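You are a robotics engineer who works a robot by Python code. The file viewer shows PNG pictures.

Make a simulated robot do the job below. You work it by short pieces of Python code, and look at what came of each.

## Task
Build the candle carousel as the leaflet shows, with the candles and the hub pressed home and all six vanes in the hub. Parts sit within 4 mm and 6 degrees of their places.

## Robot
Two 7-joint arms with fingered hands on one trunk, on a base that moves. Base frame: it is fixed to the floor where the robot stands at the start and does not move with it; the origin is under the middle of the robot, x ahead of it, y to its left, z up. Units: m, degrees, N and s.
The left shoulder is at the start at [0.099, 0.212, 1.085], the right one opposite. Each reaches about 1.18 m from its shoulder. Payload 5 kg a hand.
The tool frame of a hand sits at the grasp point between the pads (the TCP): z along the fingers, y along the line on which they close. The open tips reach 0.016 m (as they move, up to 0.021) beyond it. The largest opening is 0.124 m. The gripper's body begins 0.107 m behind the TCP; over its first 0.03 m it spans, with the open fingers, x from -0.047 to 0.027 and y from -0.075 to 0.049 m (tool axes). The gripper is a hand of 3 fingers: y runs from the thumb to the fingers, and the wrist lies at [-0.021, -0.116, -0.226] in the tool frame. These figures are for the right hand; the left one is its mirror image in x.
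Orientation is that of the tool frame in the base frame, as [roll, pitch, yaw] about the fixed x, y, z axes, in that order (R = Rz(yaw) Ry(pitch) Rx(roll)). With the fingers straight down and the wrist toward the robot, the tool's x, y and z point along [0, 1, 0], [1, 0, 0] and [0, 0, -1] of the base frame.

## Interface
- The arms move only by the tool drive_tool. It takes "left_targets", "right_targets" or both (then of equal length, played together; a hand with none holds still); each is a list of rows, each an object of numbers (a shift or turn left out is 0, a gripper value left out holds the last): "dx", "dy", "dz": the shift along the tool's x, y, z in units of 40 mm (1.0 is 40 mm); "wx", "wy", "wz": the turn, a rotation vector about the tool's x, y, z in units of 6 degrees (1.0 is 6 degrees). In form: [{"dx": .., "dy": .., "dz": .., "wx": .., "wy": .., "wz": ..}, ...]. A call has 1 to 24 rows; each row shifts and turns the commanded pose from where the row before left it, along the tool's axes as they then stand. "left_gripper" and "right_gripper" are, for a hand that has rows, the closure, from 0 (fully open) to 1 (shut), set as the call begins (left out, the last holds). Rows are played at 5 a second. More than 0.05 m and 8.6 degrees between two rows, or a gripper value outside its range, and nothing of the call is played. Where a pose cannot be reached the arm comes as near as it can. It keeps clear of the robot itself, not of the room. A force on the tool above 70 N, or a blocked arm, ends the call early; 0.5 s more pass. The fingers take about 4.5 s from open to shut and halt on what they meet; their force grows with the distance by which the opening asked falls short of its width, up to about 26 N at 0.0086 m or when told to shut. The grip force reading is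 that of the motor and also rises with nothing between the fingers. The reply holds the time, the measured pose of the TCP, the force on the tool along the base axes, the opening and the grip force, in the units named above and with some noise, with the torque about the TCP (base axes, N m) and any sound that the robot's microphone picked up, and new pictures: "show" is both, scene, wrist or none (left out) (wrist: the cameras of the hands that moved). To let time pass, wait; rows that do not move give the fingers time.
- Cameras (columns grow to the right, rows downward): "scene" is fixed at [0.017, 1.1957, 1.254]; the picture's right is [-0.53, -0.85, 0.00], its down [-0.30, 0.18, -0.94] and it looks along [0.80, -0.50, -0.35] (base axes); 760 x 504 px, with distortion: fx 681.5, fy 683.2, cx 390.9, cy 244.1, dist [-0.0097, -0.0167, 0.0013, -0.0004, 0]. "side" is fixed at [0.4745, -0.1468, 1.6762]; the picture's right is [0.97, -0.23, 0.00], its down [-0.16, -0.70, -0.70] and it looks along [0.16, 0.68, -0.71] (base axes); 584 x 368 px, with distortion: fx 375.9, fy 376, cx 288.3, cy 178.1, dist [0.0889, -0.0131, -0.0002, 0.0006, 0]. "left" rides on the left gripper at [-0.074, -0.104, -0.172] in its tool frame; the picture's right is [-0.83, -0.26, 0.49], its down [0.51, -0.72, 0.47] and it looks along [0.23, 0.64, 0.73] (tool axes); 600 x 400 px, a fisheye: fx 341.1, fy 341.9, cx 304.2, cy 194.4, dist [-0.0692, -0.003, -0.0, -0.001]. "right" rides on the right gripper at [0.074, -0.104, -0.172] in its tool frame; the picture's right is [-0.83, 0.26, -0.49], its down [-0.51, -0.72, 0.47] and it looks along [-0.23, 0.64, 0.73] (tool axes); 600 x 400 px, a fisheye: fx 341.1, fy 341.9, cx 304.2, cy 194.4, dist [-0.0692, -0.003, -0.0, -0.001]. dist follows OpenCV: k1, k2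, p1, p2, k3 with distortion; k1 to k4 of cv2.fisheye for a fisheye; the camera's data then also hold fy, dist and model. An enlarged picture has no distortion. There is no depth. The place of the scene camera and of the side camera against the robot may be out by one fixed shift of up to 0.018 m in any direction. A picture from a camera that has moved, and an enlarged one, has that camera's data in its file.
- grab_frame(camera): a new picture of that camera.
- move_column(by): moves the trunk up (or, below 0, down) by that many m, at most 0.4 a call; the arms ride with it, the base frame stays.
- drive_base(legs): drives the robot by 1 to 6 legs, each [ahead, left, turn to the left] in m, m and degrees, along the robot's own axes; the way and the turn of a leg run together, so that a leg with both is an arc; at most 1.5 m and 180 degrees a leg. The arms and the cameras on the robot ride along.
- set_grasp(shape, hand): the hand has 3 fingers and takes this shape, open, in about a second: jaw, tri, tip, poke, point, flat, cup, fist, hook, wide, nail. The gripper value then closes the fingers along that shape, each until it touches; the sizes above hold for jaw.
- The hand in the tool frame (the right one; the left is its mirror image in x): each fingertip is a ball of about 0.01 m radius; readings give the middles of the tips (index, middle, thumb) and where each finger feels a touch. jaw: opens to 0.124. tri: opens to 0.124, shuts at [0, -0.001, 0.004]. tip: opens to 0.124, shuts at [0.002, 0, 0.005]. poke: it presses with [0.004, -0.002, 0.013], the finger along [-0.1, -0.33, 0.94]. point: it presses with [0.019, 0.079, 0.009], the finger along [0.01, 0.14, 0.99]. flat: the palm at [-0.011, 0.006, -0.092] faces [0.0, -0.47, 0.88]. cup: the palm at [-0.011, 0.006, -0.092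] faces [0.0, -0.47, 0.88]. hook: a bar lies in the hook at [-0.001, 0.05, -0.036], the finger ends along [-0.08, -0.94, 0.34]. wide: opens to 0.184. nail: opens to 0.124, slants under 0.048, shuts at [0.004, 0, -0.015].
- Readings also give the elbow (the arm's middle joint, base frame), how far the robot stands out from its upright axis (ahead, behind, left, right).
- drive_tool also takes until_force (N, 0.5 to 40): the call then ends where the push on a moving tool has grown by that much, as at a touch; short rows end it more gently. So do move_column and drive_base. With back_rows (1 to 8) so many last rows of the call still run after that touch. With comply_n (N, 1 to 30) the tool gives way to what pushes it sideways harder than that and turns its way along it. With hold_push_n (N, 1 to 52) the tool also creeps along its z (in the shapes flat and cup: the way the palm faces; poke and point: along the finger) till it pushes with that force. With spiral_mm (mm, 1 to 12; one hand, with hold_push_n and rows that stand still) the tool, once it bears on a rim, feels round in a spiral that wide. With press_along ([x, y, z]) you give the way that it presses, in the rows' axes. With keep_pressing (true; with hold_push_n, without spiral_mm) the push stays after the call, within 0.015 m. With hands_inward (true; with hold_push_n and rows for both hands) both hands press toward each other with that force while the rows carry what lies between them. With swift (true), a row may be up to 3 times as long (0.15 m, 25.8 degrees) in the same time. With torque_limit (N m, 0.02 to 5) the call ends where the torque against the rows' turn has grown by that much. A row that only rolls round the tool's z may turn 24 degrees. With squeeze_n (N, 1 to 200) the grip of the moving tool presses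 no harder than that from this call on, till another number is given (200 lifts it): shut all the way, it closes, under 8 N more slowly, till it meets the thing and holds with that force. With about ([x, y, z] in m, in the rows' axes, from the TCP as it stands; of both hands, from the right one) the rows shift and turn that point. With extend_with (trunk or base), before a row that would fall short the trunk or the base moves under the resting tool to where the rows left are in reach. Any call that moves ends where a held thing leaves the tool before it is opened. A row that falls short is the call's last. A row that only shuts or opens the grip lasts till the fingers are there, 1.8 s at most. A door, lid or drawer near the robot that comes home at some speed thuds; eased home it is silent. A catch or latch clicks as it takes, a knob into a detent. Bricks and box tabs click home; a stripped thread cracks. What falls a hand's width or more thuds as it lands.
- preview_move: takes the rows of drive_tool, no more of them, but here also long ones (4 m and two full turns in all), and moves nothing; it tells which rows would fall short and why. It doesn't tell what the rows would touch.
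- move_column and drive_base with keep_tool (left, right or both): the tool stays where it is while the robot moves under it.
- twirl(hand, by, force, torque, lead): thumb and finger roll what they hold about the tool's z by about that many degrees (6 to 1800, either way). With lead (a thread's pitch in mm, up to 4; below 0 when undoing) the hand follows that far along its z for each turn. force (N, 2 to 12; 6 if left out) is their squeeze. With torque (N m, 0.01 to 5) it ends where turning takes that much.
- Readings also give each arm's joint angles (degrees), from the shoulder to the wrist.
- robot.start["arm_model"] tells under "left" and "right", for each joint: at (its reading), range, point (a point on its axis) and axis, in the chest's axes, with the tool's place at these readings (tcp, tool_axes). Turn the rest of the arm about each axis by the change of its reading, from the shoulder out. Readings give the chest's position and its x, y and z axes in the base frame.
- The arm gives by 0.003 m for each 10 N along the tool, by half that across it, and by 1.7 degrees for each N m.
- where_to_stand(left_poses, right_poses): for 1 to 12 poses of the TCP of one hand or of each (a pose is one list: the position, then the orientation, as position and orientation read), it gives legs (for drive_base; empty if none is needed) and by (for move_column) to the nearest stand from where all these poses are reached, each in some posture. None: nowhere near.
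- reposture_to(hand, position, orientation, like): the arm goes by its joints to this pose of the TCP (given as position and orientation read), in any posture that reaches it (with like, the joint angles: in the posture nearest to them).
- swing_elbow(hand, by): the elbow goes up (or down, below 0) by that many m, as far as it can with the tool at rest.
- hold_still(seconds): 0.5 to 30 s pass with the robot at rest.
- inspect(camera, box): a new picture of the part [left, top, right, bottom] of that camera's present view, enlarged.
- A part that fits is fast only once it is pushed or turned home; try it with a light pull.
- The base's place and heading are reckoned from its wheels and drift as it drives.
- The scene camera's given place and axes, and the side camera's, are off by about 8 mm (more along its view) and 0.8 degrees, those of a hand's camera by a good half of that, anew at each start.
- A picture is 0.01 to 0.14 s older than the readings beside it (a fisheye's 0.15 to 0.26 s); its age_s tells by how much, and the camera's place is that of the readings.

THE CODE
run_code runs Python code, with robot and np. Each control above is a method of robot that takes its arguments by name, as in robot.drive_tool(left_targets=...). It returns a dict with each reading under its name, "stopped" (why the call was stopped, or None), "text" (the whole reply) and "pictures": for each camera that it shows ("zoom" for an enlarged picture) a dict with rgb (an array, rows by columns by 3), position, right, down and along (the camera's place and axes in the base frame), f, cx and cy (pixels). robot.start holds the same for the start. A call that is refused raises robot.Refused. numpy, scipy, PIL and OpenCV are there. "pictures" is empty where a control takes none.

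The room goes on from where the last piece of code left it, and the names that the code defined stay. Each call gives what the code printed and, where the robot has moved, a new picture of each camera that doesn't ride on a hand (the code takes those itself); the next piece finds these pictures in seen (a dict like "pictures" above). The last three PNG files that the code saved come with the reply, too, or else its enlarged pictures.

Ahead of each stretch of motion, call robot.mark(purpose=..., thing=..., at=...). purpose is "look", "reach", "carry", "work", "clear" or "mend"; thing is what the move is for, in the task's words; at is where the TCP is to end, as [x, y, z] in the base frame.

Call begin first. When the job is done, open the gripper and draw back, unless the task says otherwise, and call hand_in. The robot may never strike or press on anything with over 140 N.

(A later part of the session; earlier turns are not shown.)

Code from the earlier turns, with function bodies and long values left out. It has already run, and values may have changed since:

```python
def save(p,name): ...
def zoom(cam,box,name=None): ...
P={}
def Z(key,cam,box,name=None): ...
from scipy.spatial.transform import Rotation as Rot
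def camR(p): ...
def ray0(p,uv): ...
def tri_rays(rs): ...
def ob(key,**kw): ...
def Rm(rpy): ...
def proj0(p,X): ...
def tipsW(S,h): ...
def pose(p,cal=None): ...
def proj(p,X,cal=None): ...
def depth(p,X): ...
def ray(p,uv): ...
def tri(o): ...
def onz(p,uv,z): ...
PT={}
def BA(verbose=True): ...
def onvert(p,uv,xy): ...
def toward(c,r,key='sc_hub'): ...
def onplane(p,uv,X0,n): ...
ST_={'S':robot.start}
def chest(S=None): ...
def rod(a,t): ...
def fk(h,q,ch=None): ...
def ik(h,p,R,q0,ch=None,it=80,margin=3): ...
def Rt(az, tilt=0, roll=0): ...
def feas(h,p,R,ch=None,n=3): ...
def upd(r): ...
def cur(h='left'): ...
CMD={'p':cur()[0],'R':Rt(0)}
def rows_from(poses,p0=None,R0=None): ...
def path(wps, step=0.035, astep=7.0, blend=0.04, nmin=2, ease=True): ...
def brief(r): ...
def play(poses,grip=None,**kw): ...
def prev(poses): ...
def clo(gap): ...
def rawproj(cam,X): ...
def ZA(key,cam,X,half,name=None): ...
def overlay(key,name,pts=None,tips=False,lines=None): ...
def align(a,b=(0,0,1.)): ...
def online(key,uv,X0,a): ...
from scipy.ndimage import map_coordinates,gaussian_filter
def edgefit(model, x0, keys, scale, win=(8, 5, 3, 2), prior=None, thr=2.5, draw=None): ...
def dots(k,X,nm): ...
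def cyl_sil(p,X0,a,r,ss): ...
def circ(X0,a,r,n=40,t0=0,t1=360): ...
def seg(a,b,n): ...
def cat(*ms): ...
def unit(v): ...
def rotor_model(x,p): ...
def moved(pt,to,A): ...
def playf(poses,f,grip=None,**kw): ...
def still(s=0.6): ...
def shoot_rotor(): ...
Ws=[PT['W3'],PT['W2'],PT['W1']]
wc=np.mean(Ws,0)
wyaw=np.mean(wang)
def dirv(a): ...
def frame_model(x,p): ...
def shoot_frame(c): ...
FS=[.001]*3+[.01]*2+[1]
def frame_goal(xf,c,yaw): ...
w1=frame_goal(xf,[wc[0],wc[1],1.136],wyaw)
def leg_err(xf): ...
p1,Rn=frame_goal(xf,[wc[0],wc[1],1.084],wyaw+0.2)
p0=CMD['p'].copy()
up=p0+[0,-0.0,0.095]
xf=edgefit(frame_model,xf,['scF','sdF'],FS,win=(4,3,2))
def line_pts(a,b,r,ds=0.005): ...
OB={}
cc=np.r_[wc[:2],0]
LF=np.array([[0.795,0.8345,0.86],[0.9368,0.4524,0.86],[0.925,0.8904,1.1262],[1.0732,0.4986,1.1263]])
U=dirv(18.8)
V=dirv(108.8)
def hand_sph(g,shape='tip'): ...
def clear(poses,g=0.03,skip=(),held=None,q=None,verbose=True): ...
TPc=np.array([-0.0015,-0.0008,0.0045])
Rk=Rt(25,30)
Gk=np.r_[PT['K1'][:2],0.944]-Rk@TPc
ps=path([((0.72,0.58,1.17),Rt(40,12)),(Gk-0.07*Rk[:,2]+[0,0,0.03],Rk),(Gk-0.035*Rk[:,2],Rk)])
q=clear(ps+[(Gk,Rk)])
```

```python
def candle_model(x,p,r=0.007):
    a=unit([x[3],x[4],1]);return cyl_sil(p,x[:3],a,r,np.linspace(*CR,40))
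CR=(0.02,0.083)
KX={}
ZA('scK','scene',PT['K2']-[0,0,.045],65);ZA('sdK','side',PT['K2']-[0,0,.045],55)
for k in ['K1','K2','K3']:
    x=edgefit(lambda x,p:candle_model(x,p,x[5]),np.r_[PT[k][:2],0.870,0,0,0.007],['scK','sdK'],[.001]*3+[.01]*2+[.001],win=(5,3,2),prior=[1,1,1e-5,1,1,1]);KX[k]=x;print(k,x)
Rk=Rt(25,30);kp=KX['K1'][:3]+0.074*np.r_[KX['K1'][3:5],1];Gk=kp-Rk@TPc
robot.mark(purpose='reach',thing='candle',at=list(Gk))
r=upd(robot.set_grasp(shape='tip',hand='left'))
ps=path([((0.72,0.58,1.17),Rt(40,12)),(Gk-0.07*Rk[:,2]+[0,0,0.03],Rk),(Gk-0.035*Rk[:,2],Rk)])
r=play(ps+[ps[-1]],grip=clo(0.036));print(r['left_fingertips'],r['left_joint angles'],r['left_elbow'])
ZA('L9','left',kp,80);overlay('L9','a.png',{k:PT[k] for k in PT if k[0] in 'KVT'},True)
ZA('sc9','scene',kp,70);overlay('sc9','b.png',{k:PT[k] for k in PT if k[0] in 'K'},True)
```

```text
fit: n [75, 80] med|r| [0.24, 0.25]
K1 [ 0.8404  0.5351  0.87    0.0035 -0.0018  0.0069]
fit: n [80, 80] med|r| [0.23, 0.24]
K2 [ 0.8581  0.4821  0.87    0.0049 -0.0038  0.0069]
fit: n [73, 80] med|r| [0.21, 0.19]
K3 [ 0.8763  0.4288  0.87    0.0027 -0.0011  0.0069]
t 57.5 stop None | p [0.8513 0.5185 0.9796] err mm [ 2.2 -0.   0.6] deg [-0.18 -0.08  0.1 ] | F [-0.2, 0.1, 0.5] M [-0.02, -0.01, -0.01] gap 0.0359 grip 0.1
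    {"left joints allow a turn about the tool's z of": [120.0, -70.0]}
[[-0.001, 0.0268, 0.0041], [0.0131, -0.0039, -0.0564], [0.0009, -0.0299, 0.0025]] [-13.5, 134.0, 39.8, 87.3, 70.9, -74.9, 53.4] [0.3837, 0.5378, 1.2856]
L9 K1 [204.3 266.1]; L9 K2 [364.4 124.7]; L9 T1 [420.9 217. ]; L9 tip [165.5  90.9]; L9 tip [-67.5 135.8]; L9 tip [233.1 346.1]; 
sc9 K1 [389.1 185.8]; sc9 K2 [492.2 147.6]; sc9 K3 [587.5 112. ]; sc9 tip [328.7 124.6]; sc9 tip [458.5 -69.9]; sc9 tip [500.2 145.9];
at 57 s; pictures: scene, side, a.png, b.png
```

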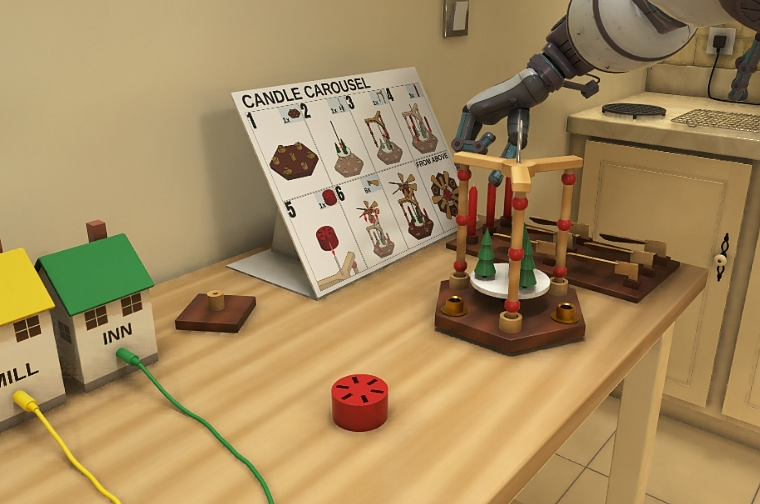

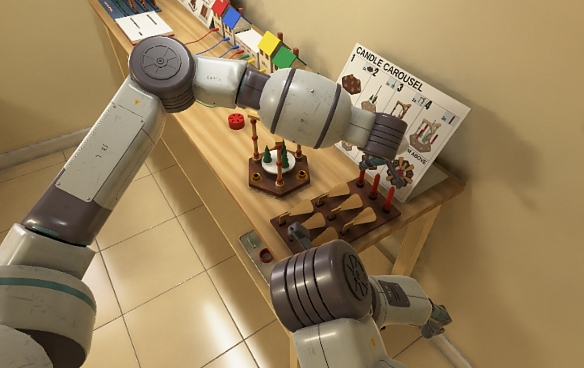

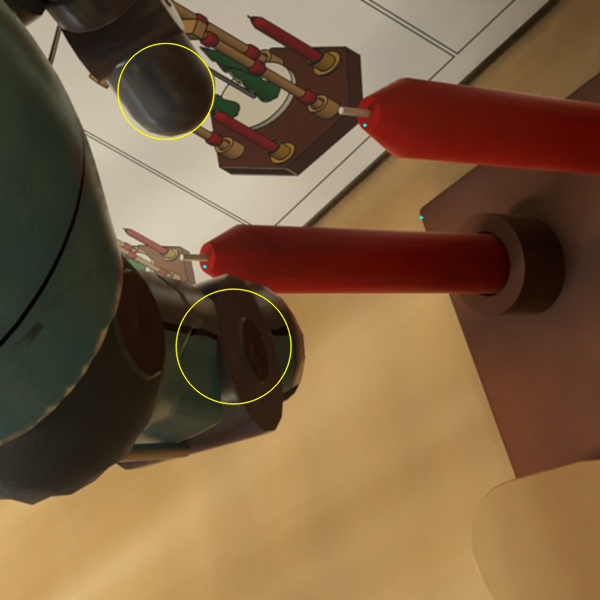

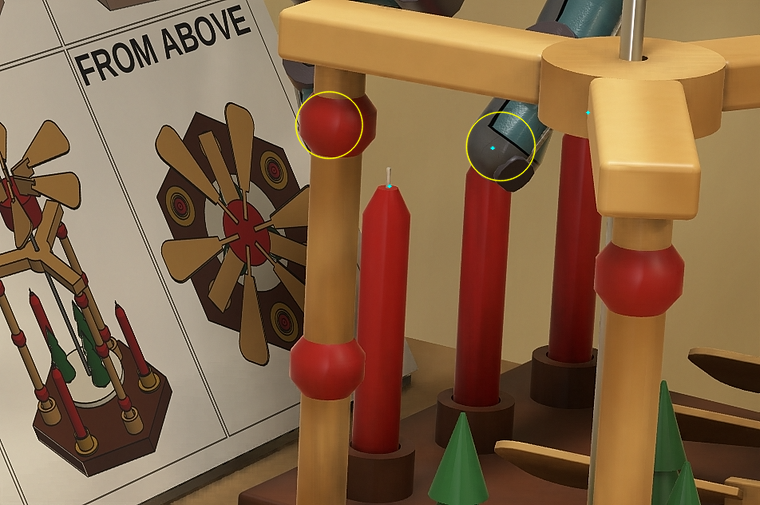

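```python
ob('L9',K1=(207,258),K2=(367,113))
r=play(path([(Gk,Rk)],step=0.016),grip=clo(0.03))
r=play([(Gk,Rk)]*4,grip=1.0);print(r['left_fingertips'])
ZA('L10','left',kp-[0,0,.03],80,'a.png')
robot.mark(purpose='carry',thing='candle',at=[PT['B1'][0],PT['B1'][1],0.96])
pb=cur()[0];up=Gk+[0,0,0.045]
r=play(path([(up,Rk)],step=0.012)+[(up,Rk)]);print(r['left_fingertips'])
xk=KX['K1'][:5].copy();xk[:3]+=cur()[0]-pb
def shoot_c(c):
    ZA('scC','scene',c,70);ZA('sdC','side',c,50);ZA('LC','left',c,85)
shoot_c(xk[:3]+[0,0,0.04])
dots('LC',candle_model(xk,P['LC'])[0],'a.png');dots('scC',candle_model(xk,P['scC'])[0],'b.png');dots('sdC',candle_model(xk,P['sdC'])[0],'c.png')
```

```text
t 58.8 stop None | p [0.8417 0.534  0.9505] err mm [-0.  -0.4  1.9] deg [-0.18 -0.08  0.1 ] | F [0.1, 0.4, -0.7] M [-0.02, 0.0, 0.0] gap 0.0283 grip 0.0
    {"left joints allow a turn about the tool's z of": [130.0, -80.0]}
t 61.1 stop None | p [0.8422 0.5338 0.9502] err mm [ 0.5 -0.6  1.6] deg [-0.14 -0.16  0.05] | F [1.0, -0.5, 0.2] M [-0.02, -0.08, -0.02] gap 0.0067 grip 26.0
    {'left_mean force': [0.37, 0.08, -0.03], 'left_touch': [[-0.0033, 0.0048, 0.0044], None, [0.0005, -0.0087, 0.0034]], 'right_mean force': [0.02, 0.02, 0.08], "left joints allow a turn about the tool's z of": [130.0, -80.0]}
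[[-0.0024, 0.0105, 0.0043], [0.0125, -0.0041, -0.0698], [0.0014, -0.0162, 0.0032]]
t 62.8 stop None | p [0.8412 0.5344 0.995 ] err mm [-0.5  0.   1.4] deg [-0.25  0.07  0.1 ] | F [0.3, -1.2, 0.7] M [-0.02, 0.0, 0.03] gap 0.0066 grip 25.9
    {'left_touch': [[-0.0031, 0.005, 0.0044], None, [0.0003, -0.0073, 0.003]], "left joints allow a turn about the tool's z of": [120.0, -70.0]}
[[-0.0038, 0.011, 0.0056], [0.0136, -0.003, -0.0711], [0.0014, -0.0162, 0.0032]]
at 63 s; pictures: scene, side, a.png, b.png, c.png
```

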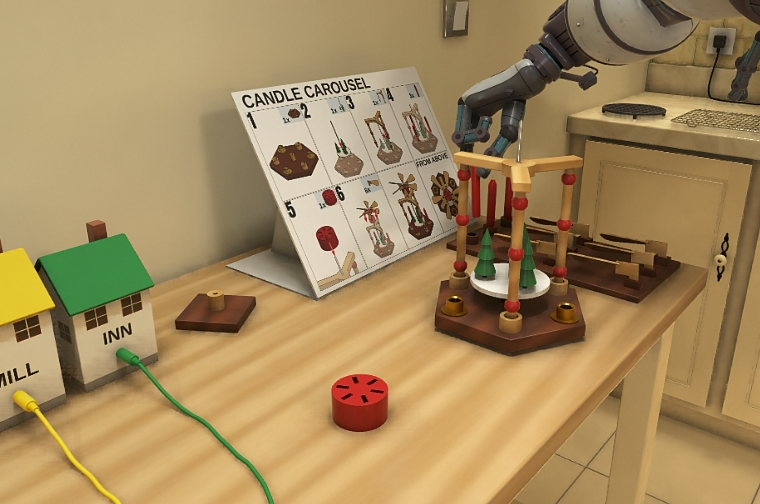

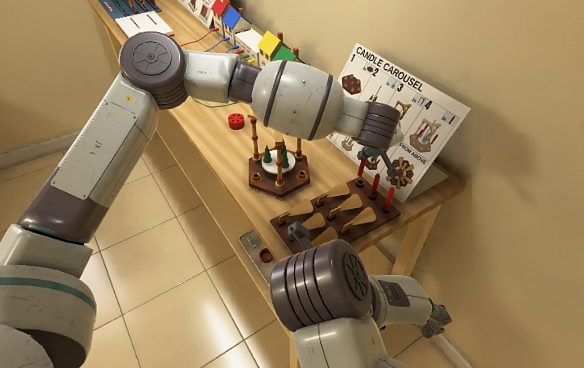

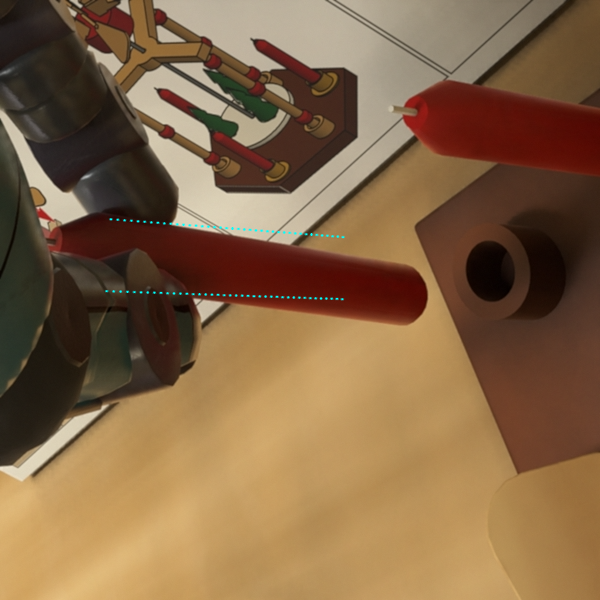

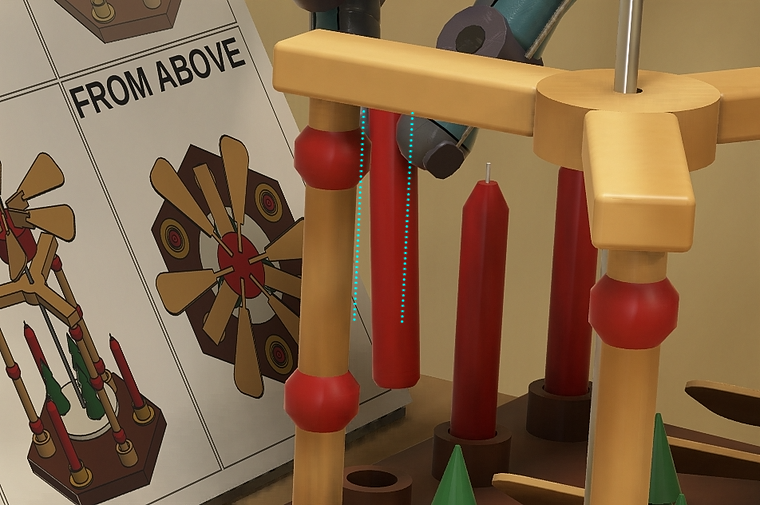

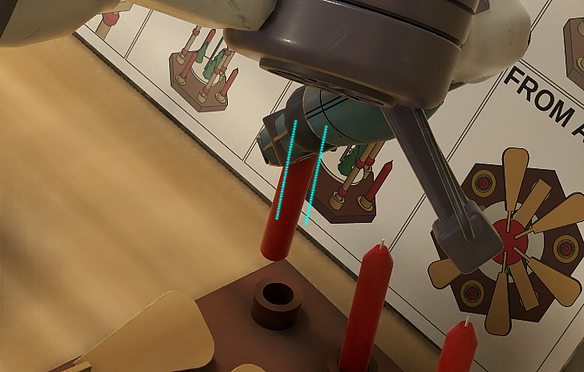

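```python
def redden(k):
    im=P[k]['rgb'].astype(float);rd=(im[...,0]-im[...,1])/(im[...,0]+im[...,1]+12)
    g=gaussian_filter(np.clip((rd-0.25)/0.35,0,1)*100,0.8);P[k]['_g']=np.dstack([g,g,g])
def candle_full(x,p):
    a=unit([x[3],x[4],1]);o,_=pose(p);A=align((0,0,1.),a);v=A.T@(o-x[:3]);t=np.degrees(np.arctan2(v[1],v[0]))
    return cat(cyl_sil(p,x[:3],a,0.00695,np.linspace(0.004,0.056,30)),circ(x[:3]+a*0.0003,a,0.0063,8,t-35,t+45))
CS=[.001]*3+[.01]*2
b=tri({'scC':(396.5,381),'sdC':(275,250)})[0];p,R=cur();pin=p+R@TPc;a=unit(pin-b)
for k in['scC','sdC','LC']:redden(k)
xk=edgefit(candle_full,np.r_[b,a[:2]/a[2]],['scC','sdC'],CS,win=(6,4,2),draw=['b.png','c.png']);print(xk)
xl=edgefit(candle_full,xk,['LC'],CS,win=(12,8,4,2),prior=[.0005]*3+[.005]*2,draw=['a.png']);print(xl)
for x in(xk,xl): print('tool bottom',R.T@(x[:3]-p),'axis',R.T@unit([x[3],x[4],1]))
```

```text
fit: n [68, 68] med|r| [0.64, 0.62]
[0.8317 0.5341 0.917  0.0861 0.0009]
fit: n [68] med|r| [0.29]
[0.8364 0.5571 0.8908 0.0786 0.0006]
tool bottom [-0.0355 -0.0085  0.0696] axis [ 0.4644  0.075  -0.8824]
tool bottom [-0.0322  0.0055  0.1016] axis [ 0.4672  0.0682 -0.8815]
at 63 s; pictures: b.png, c.png, a.png
```

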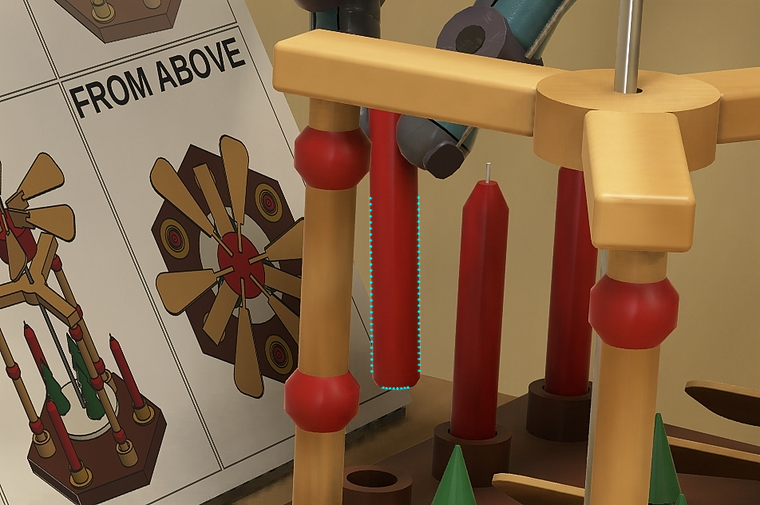

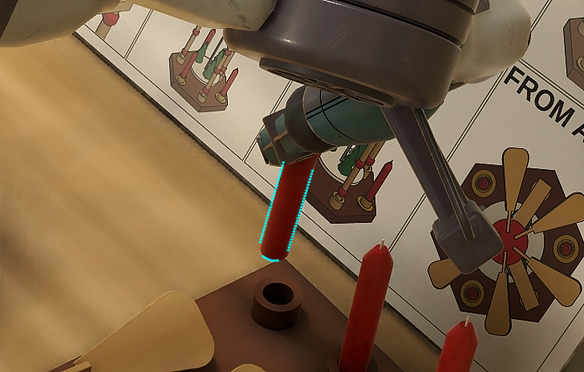

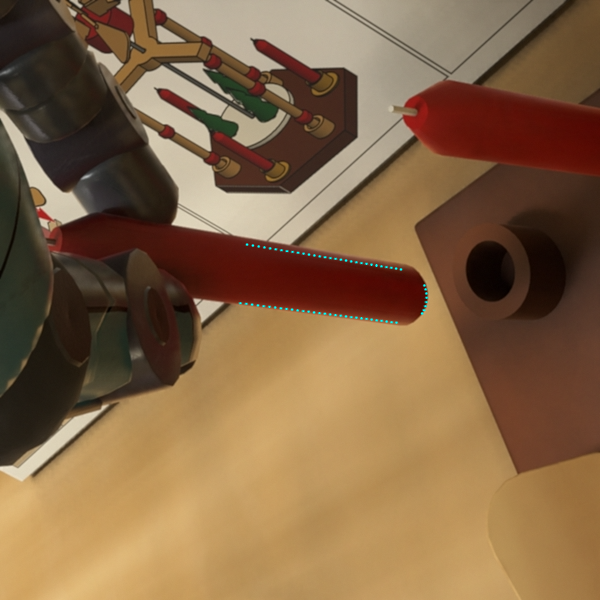

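```python
for k in['scC','sdC','LC']:P[k].pop('_g')
xk=edgefit(candle_full,xk,['scC','sdC'],CS,win=(3,2));print(xk)
xl=edgefit(candle_full,xk,['scC','sdC','LC'],CS,win=(10,6,3,2));print(xl)
def Rz(a): return rod([0,0,1],np.radians(a))
def candle_goal(xk,to,dyaw=0): return moved(xk[:3],to,Rz(dyaw)@align(unit([xk[3],xk[4],1])))
def held_c(xk):
    p,R=cur();a=unit([xk[3],xk[4],1]);return np.array([np.r_[R.T@(xk[:3]+a*s-p),0.007] for s in np.linspace(0.007,0.095,8)])
# cups as they stand now
def cup_model(x,p): return cat(circ(x[:3],np.array([0,0,1.]),0.011,36))
ZA('scB','scene',PT['C'],85);ZA('sdB','side',PT['C'],48)
def base_model(x,p):
    A=Rz(x[2]);ms=[]
    for k in (['B2','B3'] if p['cam']=='scene' else ['B1','B2']):
        c=PT['C']+A@(PT[k]-PT['C'])+[x[0],x[1],0];ms+=[circ(c,np.array([0,0,1.]),0.011,30)]
    return cat(*ms)
xb0=edgefit(base_model,[0,0,0],['sc_base','sd_base'],[.001,.001,1],win=(3,2));xb=edgefit(base_model,[0,0,0],['scB','sdB'],[.001,.001,1],win=(3,2));print('base shift',xb0,xb)
B=PT['B1']
ps=path([candle_goal(xk,xk[:3]+[-0.005,0.005,0.035],4),candle_goal(xk,B+[0.03,-0.02,0.045],23),candle_goal(xk,B+[0,0,0.022],23),candle_goal(xk,B+[0,0,0.007],23)],step=0.025)
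clear(ps,0.012,skip=['K1'],held=held_c(xk));OB.pop('K1')
r=play(ps+[ps[-1]]*2);print(r['left_fingertips'])
xk=np.r_[B+[0,0,0.007],0,0];shoot_c(xk[:3]+[0,0,0.03])
def both(xk,k): return np.vstack([candle_full(xk,P[k])[0],cup_model(B,None)[0]])
dots('LC',both(xk,'LC'),'a.png');dots('scC',both(xk,'scC'),'b.png');dots('sdC',both(xk,'sdC'),'c.png')
```

```text
fit: n [68, 68] med|r| [0.25, 0.33]
[0.832  0.5334 0.9168 0.0844 0.013 ]
fit: n [68, 58, 61] med|r| [0.2, 1.98, 0.35]
[0.833  0.5327 0.9164 0.0872 0.0108]
fit: n [51, 56] med|r| [0.53, 0.46]
fit: n [52, 56] med|r| [0.31, 0.47]
base shift [-0.0004  0.0002 -0.0498] [-0.0004  0.0003 -0.0552]
{'frame': (35, 9, 5), 'trees': (25, 9, 20), 'K2': (44, 0, 22), 'V4': (41, 0, 19), 'V5': (51, 0, 19)} q [  2. 119.  30. 106.  64. -94.  73.] elbow [0.27 0.62 1.27]
t 65.6 stop None | p [0.6822 0.5982 0.983 ] err mm [-0.2  0.3 -0.6] deg [0.15 0.1  0.26] | F [-0.1, 0.5, -0.1] M [0.0, 0.0, 0.0] gap 0.0066 grip 25.7
    {'left_mean force': [0.02, 0.14, -0.01], 'left_touch': [[-0.0036, 0.0047, 0.0047], None, [-0.0013, -0.0083, 0.0035]], 'right_mean force': [-0.12, 0.31, 0.16], "left joints allow a turn about the tool's z of": [190.0, -90.0]}
[[-0.0038, 0.011, 0.0056], [0.0136, -0.003, -0.0711], [-0.0018, -0.016, 0.0027]]
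at 66 s; pictures: scene, side, a.png, b.png, c.png
```

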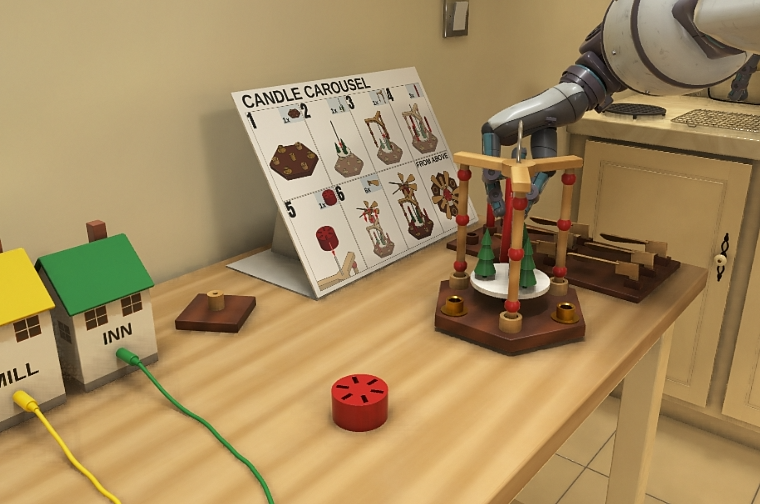

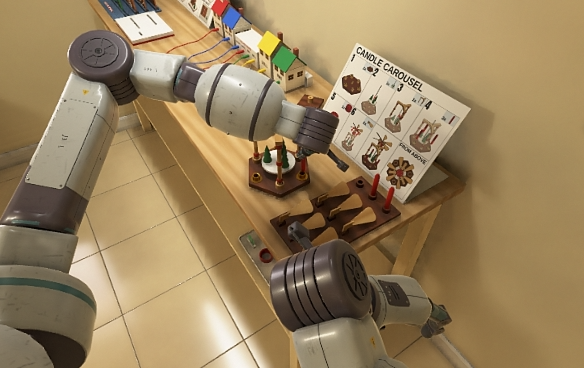

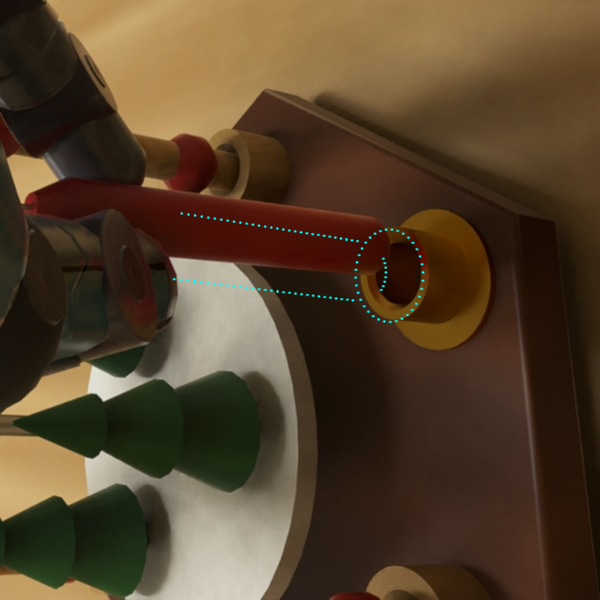

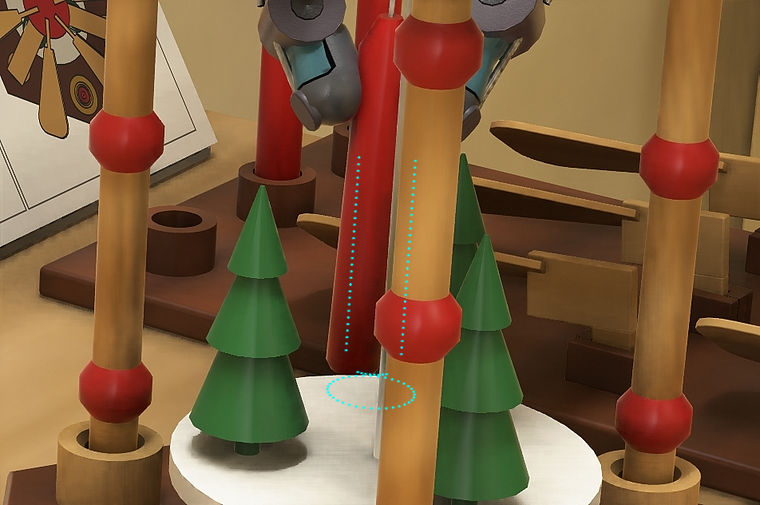

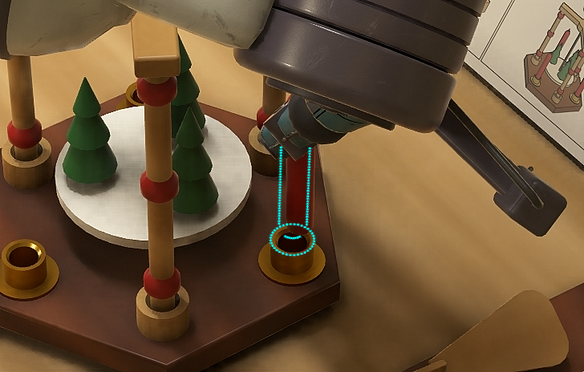

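```python
b,e=tri({'scC':(355,366),'sdC':(300,221),'LC':(368,245)});print(b,e)
def fit_candle(x0,keys=('scC','sdC','LC'),win=(8,5,3,2)):
    P['LC']['w']=0.35
    x=edgefit(candle_full,x0,list(keys),CS,win=win)
    for k,nm in zip(['LC','scC','sdC'],['a.png','b.png','c.png']): dots(k,both(x,k),nm)
    p,R=cur();print(x,'foot-cup mm',((x[:3]-B)*1000).round(1),'tool',R.T@(x[:3]-p),R.T@unit([x[3],x[4],1]));return x
p,R=cur();a=unit(p+R@np.array([-0.0025,-0.0018,0.004])-b)
xk=fit_candle(np.r_[b,a[:2]/a[2]])
```

```text
[0.6845 0.5995 0.9057] [np.float64(0.001328522043589987), np.float64(0.0016118995551761032), np.float64(0.0011753073130154892)]
fit: n [61, 63, 47] med|r| [0.3, 0.72, 1.27]
[ 0.6835  0.5999  0.9047  0.0101 -0.0564] foot-cup mm [4.1 3.2 5.6] tool [-0.0376 -0.0043  0.0686] [ 0.4414  0.0472 -0.8961]
at 66 s; pictures: a.png, b.png, c.png
```

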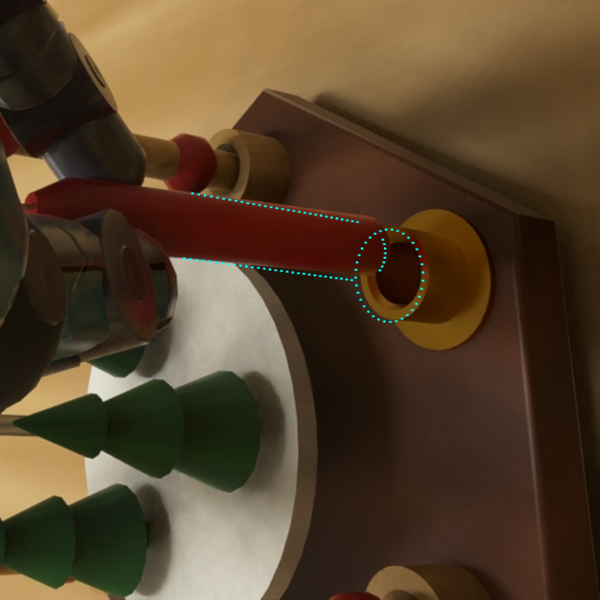

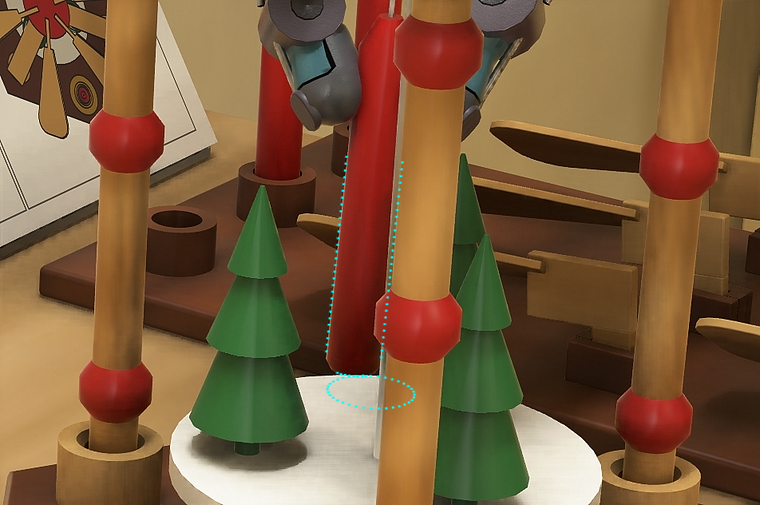

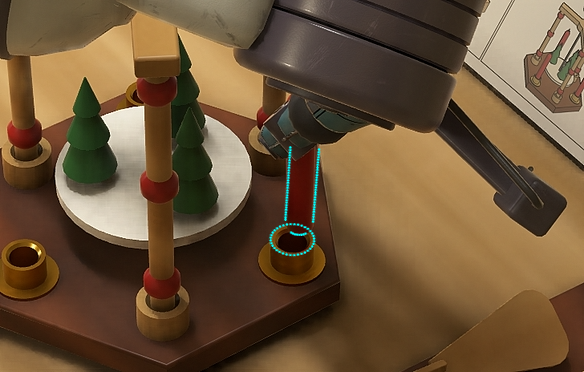

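```python
p1,Rn=candle_goal(xk,B+[-0.0003,0.0001,0.0005])
r=playf([((CMD['p']+p1)/2+[0,0,0.0015],Rn),(p1,Rn),(p1,Rn)],3)
shoot_c(B+[0,0,0.03]);xk=fit_candle(np.r_[B+[0,0,0.0015],0,0]);print(r['left_fingertips'])
```

```text
t 66.6 stop None | p [0.6778 0.5988 0.9781] err mm [ 0.6 -0.5 -0.3] deg [-0.26  0.07  0.19] | F [0.2, -0.4, -0.7] M [0.02, -0.01, -0.04] gap 0.0066 grip 26.2
    {'left_touch': [[-0.0043, 0.0043, 0.0054], None, [-0.0012, -0.0073, 0.0027]], "left joints allow a turn about the tool's z of": [190.0, -100.0]}
fit: n [38, 68, 66] med|r| [0.22, 0.4, 0.63]
[ 0.6798  0.595   0.897  -0.0364  0.0355] foot-cup mm [ 0.4 -1.7 -2.2] tool [-0.0391 -0.005   0.0711] [ 0.4818  0.0447 -0.8751]
[[-0.0038, 0.011, 0.0056], [0.0136, -0.003, -0.0711], [-0.0018, -0.016, 0.0027]]
at 67 s; pictures: scene, side, a.png, b.png, c.png
```

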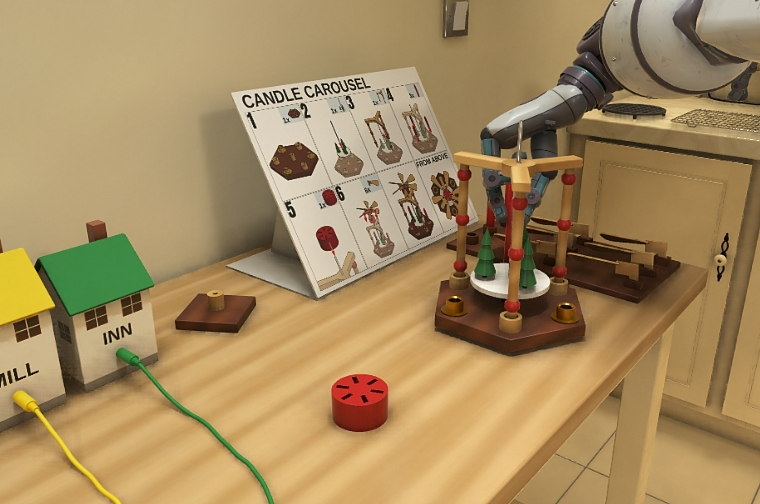

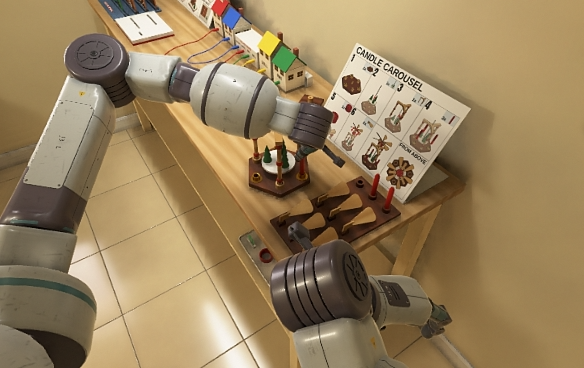

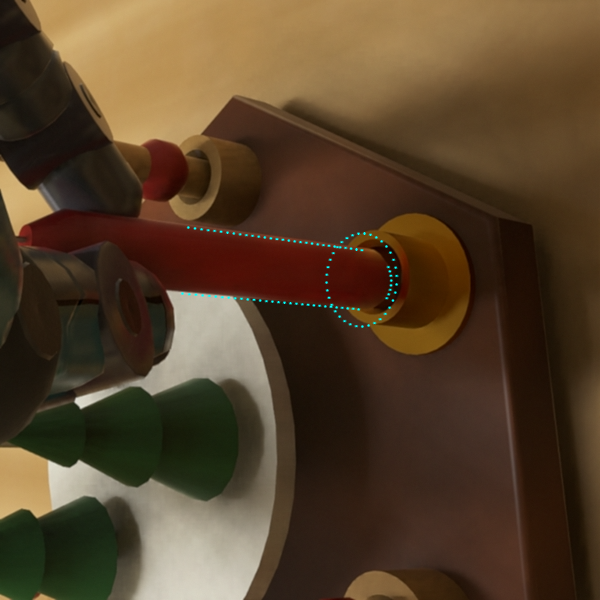

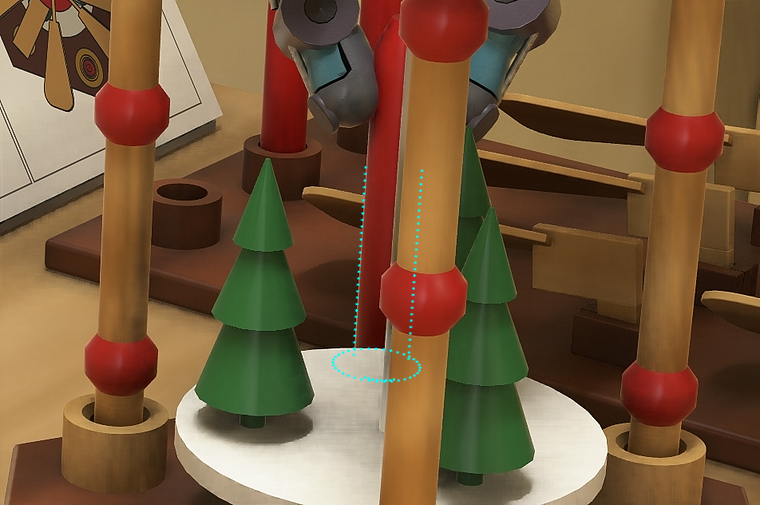

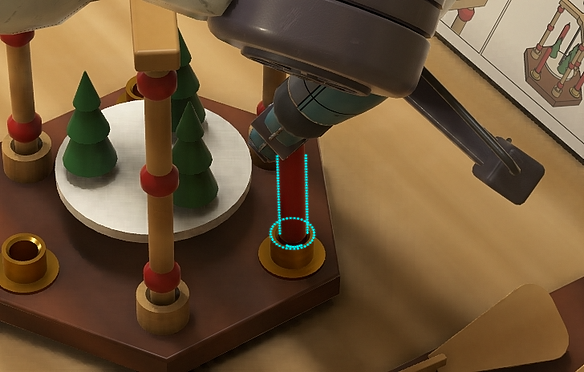

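```python
p0=CMD['p'].copy();z0=cur()[0][2]
robot.mark(purpose='work',thing='candle',at=list(p0-[0,0,0.017]))
r=playf([(p0-[0,0,0.003*k],Rn) for k in range(1,10)],14);print('travel',z0-cur()[0][2]);print(r['text'])
shoot_c(B+[0,0,0.03]);save(P['LC'],'a.png');save(P['scC'],'b.png');save(P['sdC'],'c.png')
```

```text
t 69.2 stop stopped in row 9 (left hand): the force on the tool changed by as much as was asked; the commanded pose now lies on the row's line, as far along as the tool got | p [0.6797 0.5985 0.9622] err mm [ 2.5 -0.8 10.8] deg [ 0.15 -0.14  0.17] | F [0.5, -2.5, 2.6] M [-0.01, 0.02, -0.04] gap 0.0067 grip 26.0
    {'left_touch': [[-0.0032, 0.0052, 0.0049], None, [-0.0008, -0.0077, 0.0031]], "left joints allow a turn about the tool's z of": [200.0, -100.0], 'heard': 'snap', 'stopped in row 9 (left hand)': "the force on the tool changed by as much as was asked; the commanded pose now lies on the row's line, as far along as the tool got"}
travel 0.015899999999999914
time: 69.2
left_position: [0.6797, 0.5985, 0.9622]
left_orientation: [176.8, -26.0, 139.8]
left_force: [0.5, -2.5, 2.6]
left_moment: [-0.01, 0.02, -0.04]
left_finger_gap: 0.0067
left_grip_force: 26.0
left_shape: tip
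left_fingertips: [[-0.0035, 0.0124, 0.0054], [0.0136, -0.003, -0.0711], [-0.0016, -0.0146, 0.0031]]
left_touch: [[-0.0032, 0.0052, 0.0049], -, [-0.0008, -0.0077, 0.0031]]
left_joint angles: [1.0, 117.0, 30.5, 105.9, 64.9, -92.1, 73.1]
left_elbow: [0.2585, 0.6305, 1.2587]
right_position: [0.6586, 0.0486, 1.0916]
right_orientation: [-180.0, 0.0, 90.0]
right_force: [-0.5, -0.2, 0.4]
right_moment: [0.01, 0.02, 0.04]
right_finger_gap: 0.1234
right_grip_force: 0.0
right_shape: jaw
right_fingertips: [[0.0089, 0.0707, 0.0034], [-0.0164, 0.0725, 0.0049], [-0.0002, -0.0724, 0.0016]]
right_joint angles: [127.2, 21.9, -59.8, 114.9, 63.4, -115.3, 77.9]
right_elbow: [0.556, -0.362, 1.105]
left joints allow a turn about the tool's z of: [200.0, -100.0]
trunk travel left (down, up): [-0.272, 0.291]
robot x, y, heading: [0.0009, -0.0029, -0.2]
stands out: [0.763, 0.298, 0.722, 0.448]
chest position: [0.0828, -0.0001, 1.0951]
chest axes: [[0.8061, 0.0003, -0.5918], [0.0, 1.0, 0.0005], [0.5918, -0.0005, 0.8061]]
heard: snap
stopped in row 9 (left hand): the force on the tool changed by as much as was asked; the commanded pose now lies on the row's line, as far along as the tool got
at 69 s; pictures: scene, side, a.png, b.png, c.png
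```

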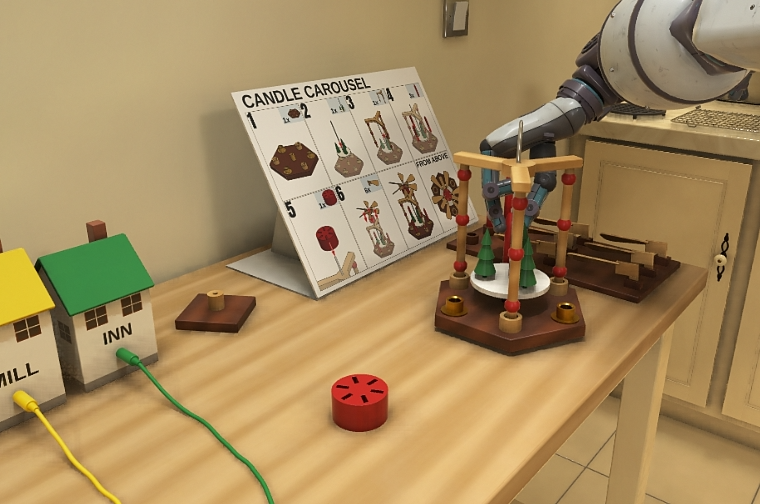

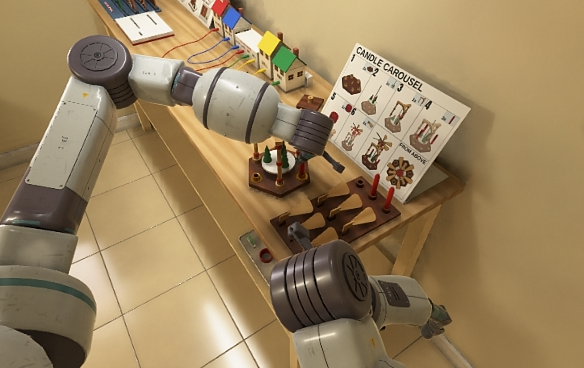

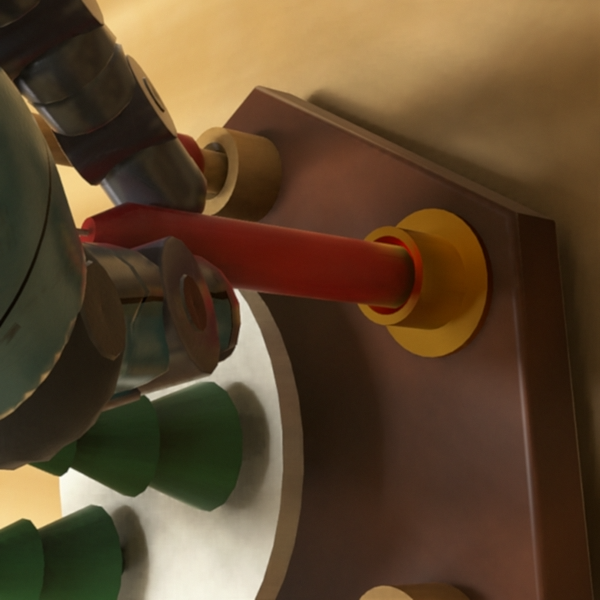

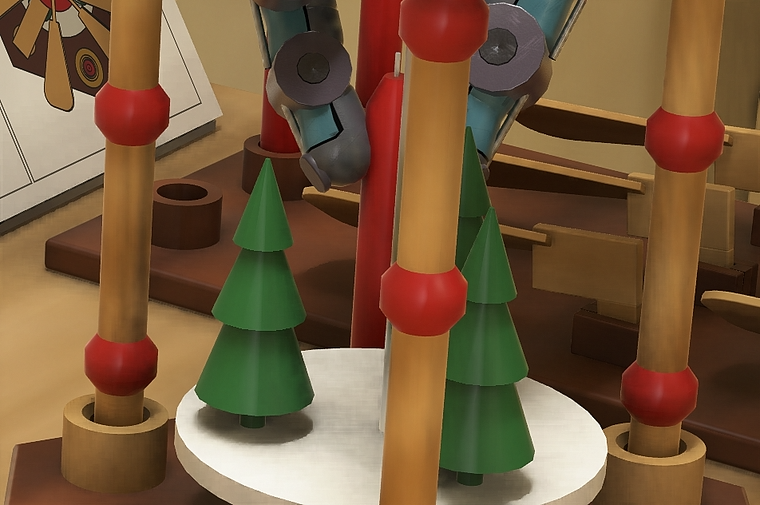

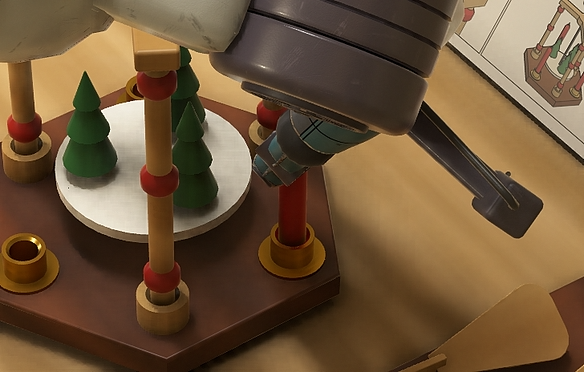

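```python
p0=CMD['p'].copy();z0=cur()[0][2]
r=playf([(p0+[0,0,0.0008*k],Rn) for k in range(1,6)],3.5);print('travel',cur()[0][2]-z0)
print('wick before',onvert('scC',(397,53),B))
shoot_c(B+[0,0,0.03]);save(P['scC'],'b.png')
```

```text
t 70.7 stop stopped in row 5 (left hand): the force on the tool changed by as much as was asked; the commanded pose now lies on the row's line, as far along as the tool got | p [0.68   0.599  0.9628] err mm [ 2.8 -0.3 -3.7] deg [ 0.08 -0.09  0.12] | F [3.3, -1.5, -0.1] M [-0.05, 0.03, -0.06] gap 0.0067 grip 26.2
    {'left_touch': [[-0.0041, 0.0057, 0.0049], None, [-0.0017, -0.0081, 0.0028]], "left joints allow a turn about the tool's z of": [200.0, -100.0], 'stopped in row 5 (left hand)': "the force on the tool changed by as much as was asked; the commanded pose now lies on the row's line, as far along as the tool got"}
travel 0.0005999999999999339
wick before (np.float64(0.9827), np.float64(-0.0002))
at 71 s; pictures: scene, side, b.png
```

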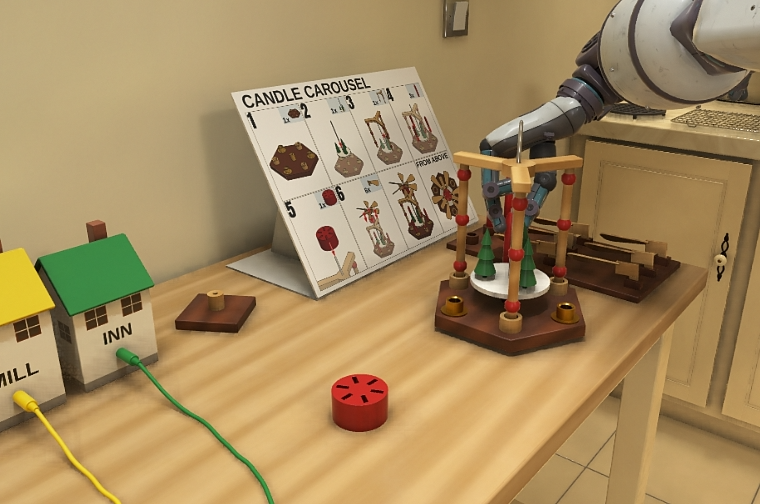

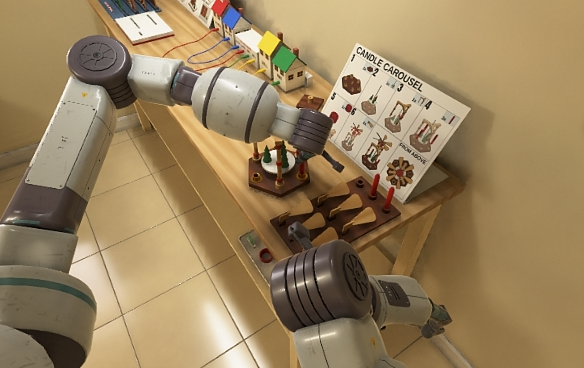

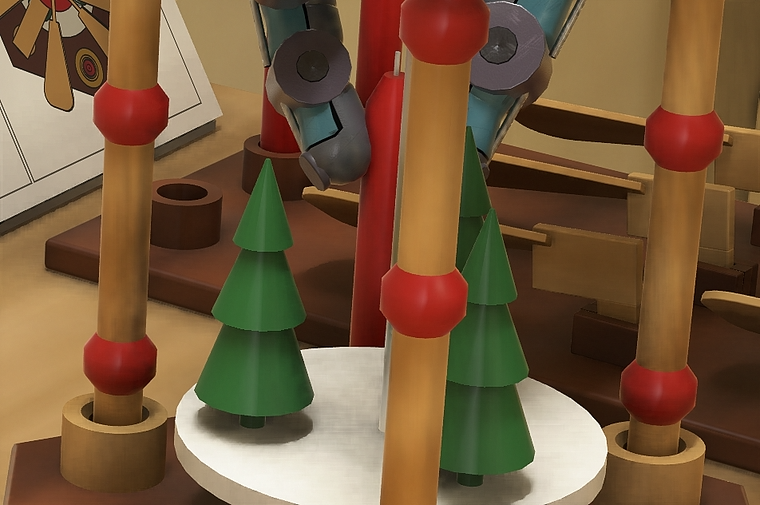

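```python
CMD['p']=cur()[0];p0=CMD['p'].copy()
OB['C1']=line_pts(np.r_[B[:2],0.89],np.r_[B[:2],0.976],0.007)
back=p0-0.05*Rn[:,2]
robot.mark(purpose='clear',thing='candle',at=list(back))
r=play([(p0,Rn)]*2,grip=clo(0.034))
Rk=Rt(65,-30);kp=KX['K2'][:3]+0.074*np.r_[KX['K2'][3:5],1];TPc=np.array([-0.0012,-0.0018,0.004]);Gk=kp-Rk@TPc
ps=path([(back,Rn),((0.77,0.52,1.05),Rt(57,-8)),(Gk-0.06*Rk[:,2],Rk),(Gk,Rk)],step=0.025,astep=7,blend=0.02);print(len(ps));q=clear(ps,0.034);prev(ps)
for az in (90,105,120):
    Rb=Rt(az,-30);Gb=np.r_[PT['B2'][:2],0.956]-Rb@TPc;clear([(Gb+[0,0,0.05],Rb),(Gb,Rb)],q=q)
```

```text
t 72.6 stop None | p [0.677  0.6003 0.9628] err mm [-3.   1.3  0. ] deg [ 0.08 -0.09  0.12] | F [0.9, 1.3, 0.5] M [0.0, -0.02, 0.01] gap 0.0358 grip 0.1
    {'left_mean force': [1.1, -0.49, 0.14], 'right_mean force': [-0.02, -0.02, 0.15], "left joints allow a turn about the tool's z of": [200.0, -100.0]}
15
{'frame': (31, 0, 5), 'trees': (32, 0, 0), 'leaflet': (60, 14, 5), 'K2': (8, 14, 0), 'K3': (25, 14, 0), 'V5': (48, 14, 0), 'V6': (40, 14, 0), 'C1': (8, 0, 0)} q [-13. 117.  43. 103.  58. -61. 123.] elbow [0.3  0.63 1.22]
15 rows: every row is in reach
left fingertips at the last pose, as now bent (base frame): [[0.869, 0.509, 0.943], [0.816, 0.499, 0.99], [0.844, 0.46, 0.945]]
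{'frame': (13, 1, 6), 'shaft': (59, 1, 4), 'trees': (21, 1, 4)} q [  10.   69.   48.  133.   41. -106.  111.] elbow [0.06 0.67 0.94]
{'frame': (22, 1, 5), 'trees': (28, 1, 4)} q [ -40.   82.   87.  132.   49. -108.  139.] elbow [0.07 0.69 1.07]
{'frame': (33, 0, 1), 'trees': (29, 1, 0)} q [  52.  101.  -14.  129.   60. -110.  161.] elbow [0.11 0.68 1.17]
at 73 s; pictures: scene, side
```

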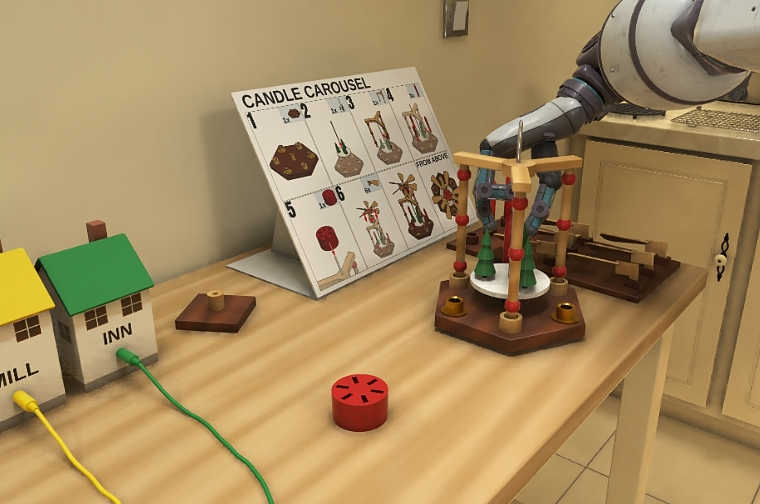

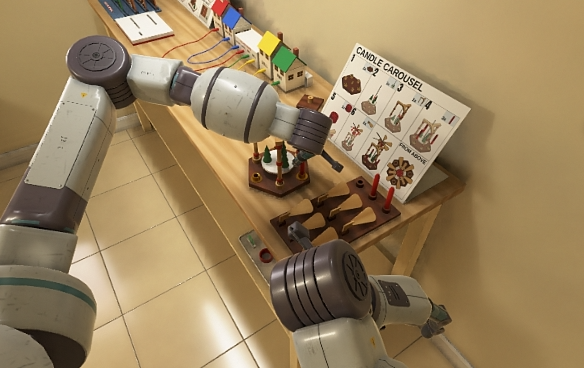

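```python
CMD['p']=np.array([0.6772,0.5997,0.9628]);p0=CMD['p'].copy();back=p0-0.05*Rn[:,2]
Rk=Rt(15,30);Gk=kp-Rk@TPc
ps=path([(back,Rn),((0.78,0.50,1.04),Rt(30,30)),(Gk-0.06*Rk[:,2],Rk),(Gk,Rk)],step=0.025,astep=7,blend=0.02);print(len(ps));q=clear(ps,0.034)
for az in (-50,-65):
    Rb=Rt(az,30);Gb=np.r_[PT['B2'][:2],0.956]-Rb@TPc
    sv=dict(CMD);CMD.update(p=Gk,R=Rk)
    p2=path([(Gk+[0,0,0.06],Rk),((0.70,0.44,1.04),Rt(-5,30)),((0.52,0.48,1.04),Rt(-35,30)),(Gb+[-0.04,-0.025,0.06],Rb),(Gb+[0,0,0.035],Rb),(Gb,Rb)]);CMD.update(sv)
    clear(p2,0.012,q=q,skip=['K2']);prev([(Gk,Rk)]+p2[::2]+[p2[-1]])
```

```text
16
{'frame': (29, 0, 5), 'trees': (30, 0, 0), 'leaflet': (45, 15, 5), 'K2': (8, 15, 0), 'K3': (30, 12, 4), 'V5': (36, 15, 0), 'V6': (47, 15, 0), 'C1': (10, 0, 0)} q [-15. 134.  40.  92.  67. -69.  52.] elbow [0.39 0.54 1.28]
{'frame': (22, 19, 5), 'trees': (24, 19, 4), 'leaflet': (59, 0, 6), 'K3': (33, 0, 1), 'V5': (51, 0, 0), 'V6': (59, 0, 0)} q [ 25.  59.  51. 119.  83. -89. -52.] elbow [0.08 0.64 0.86]
12 rows: every row is in reach
left fingertips at the last pose, as now bent (base frame): [[0.566, 0.596, 0.956], [0.531, 0.608, 1.016], [0.53, 0.638, 0.958]]
{'frame': (30, 20, 10), 'trees': (29, 20, 4), 'leaflet': (59, 0, 6), 'K3': (33, 0, 1), 'V5': (51, 0, 0), 'V6': (59, 0, 0)} q [ 27.  60.  50. 113.  93. -93. -67.] elbow [0.09 0.64 0.87]
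13 rows: every row is in reach
left fingertips at the last pose, as now bent (base frame): [[0.559, 0.592, 0.956], [0.529, 0.613, 1.016], [0.536, 0.642, 0.958]]
at 73 s; pictures: scene, side
```

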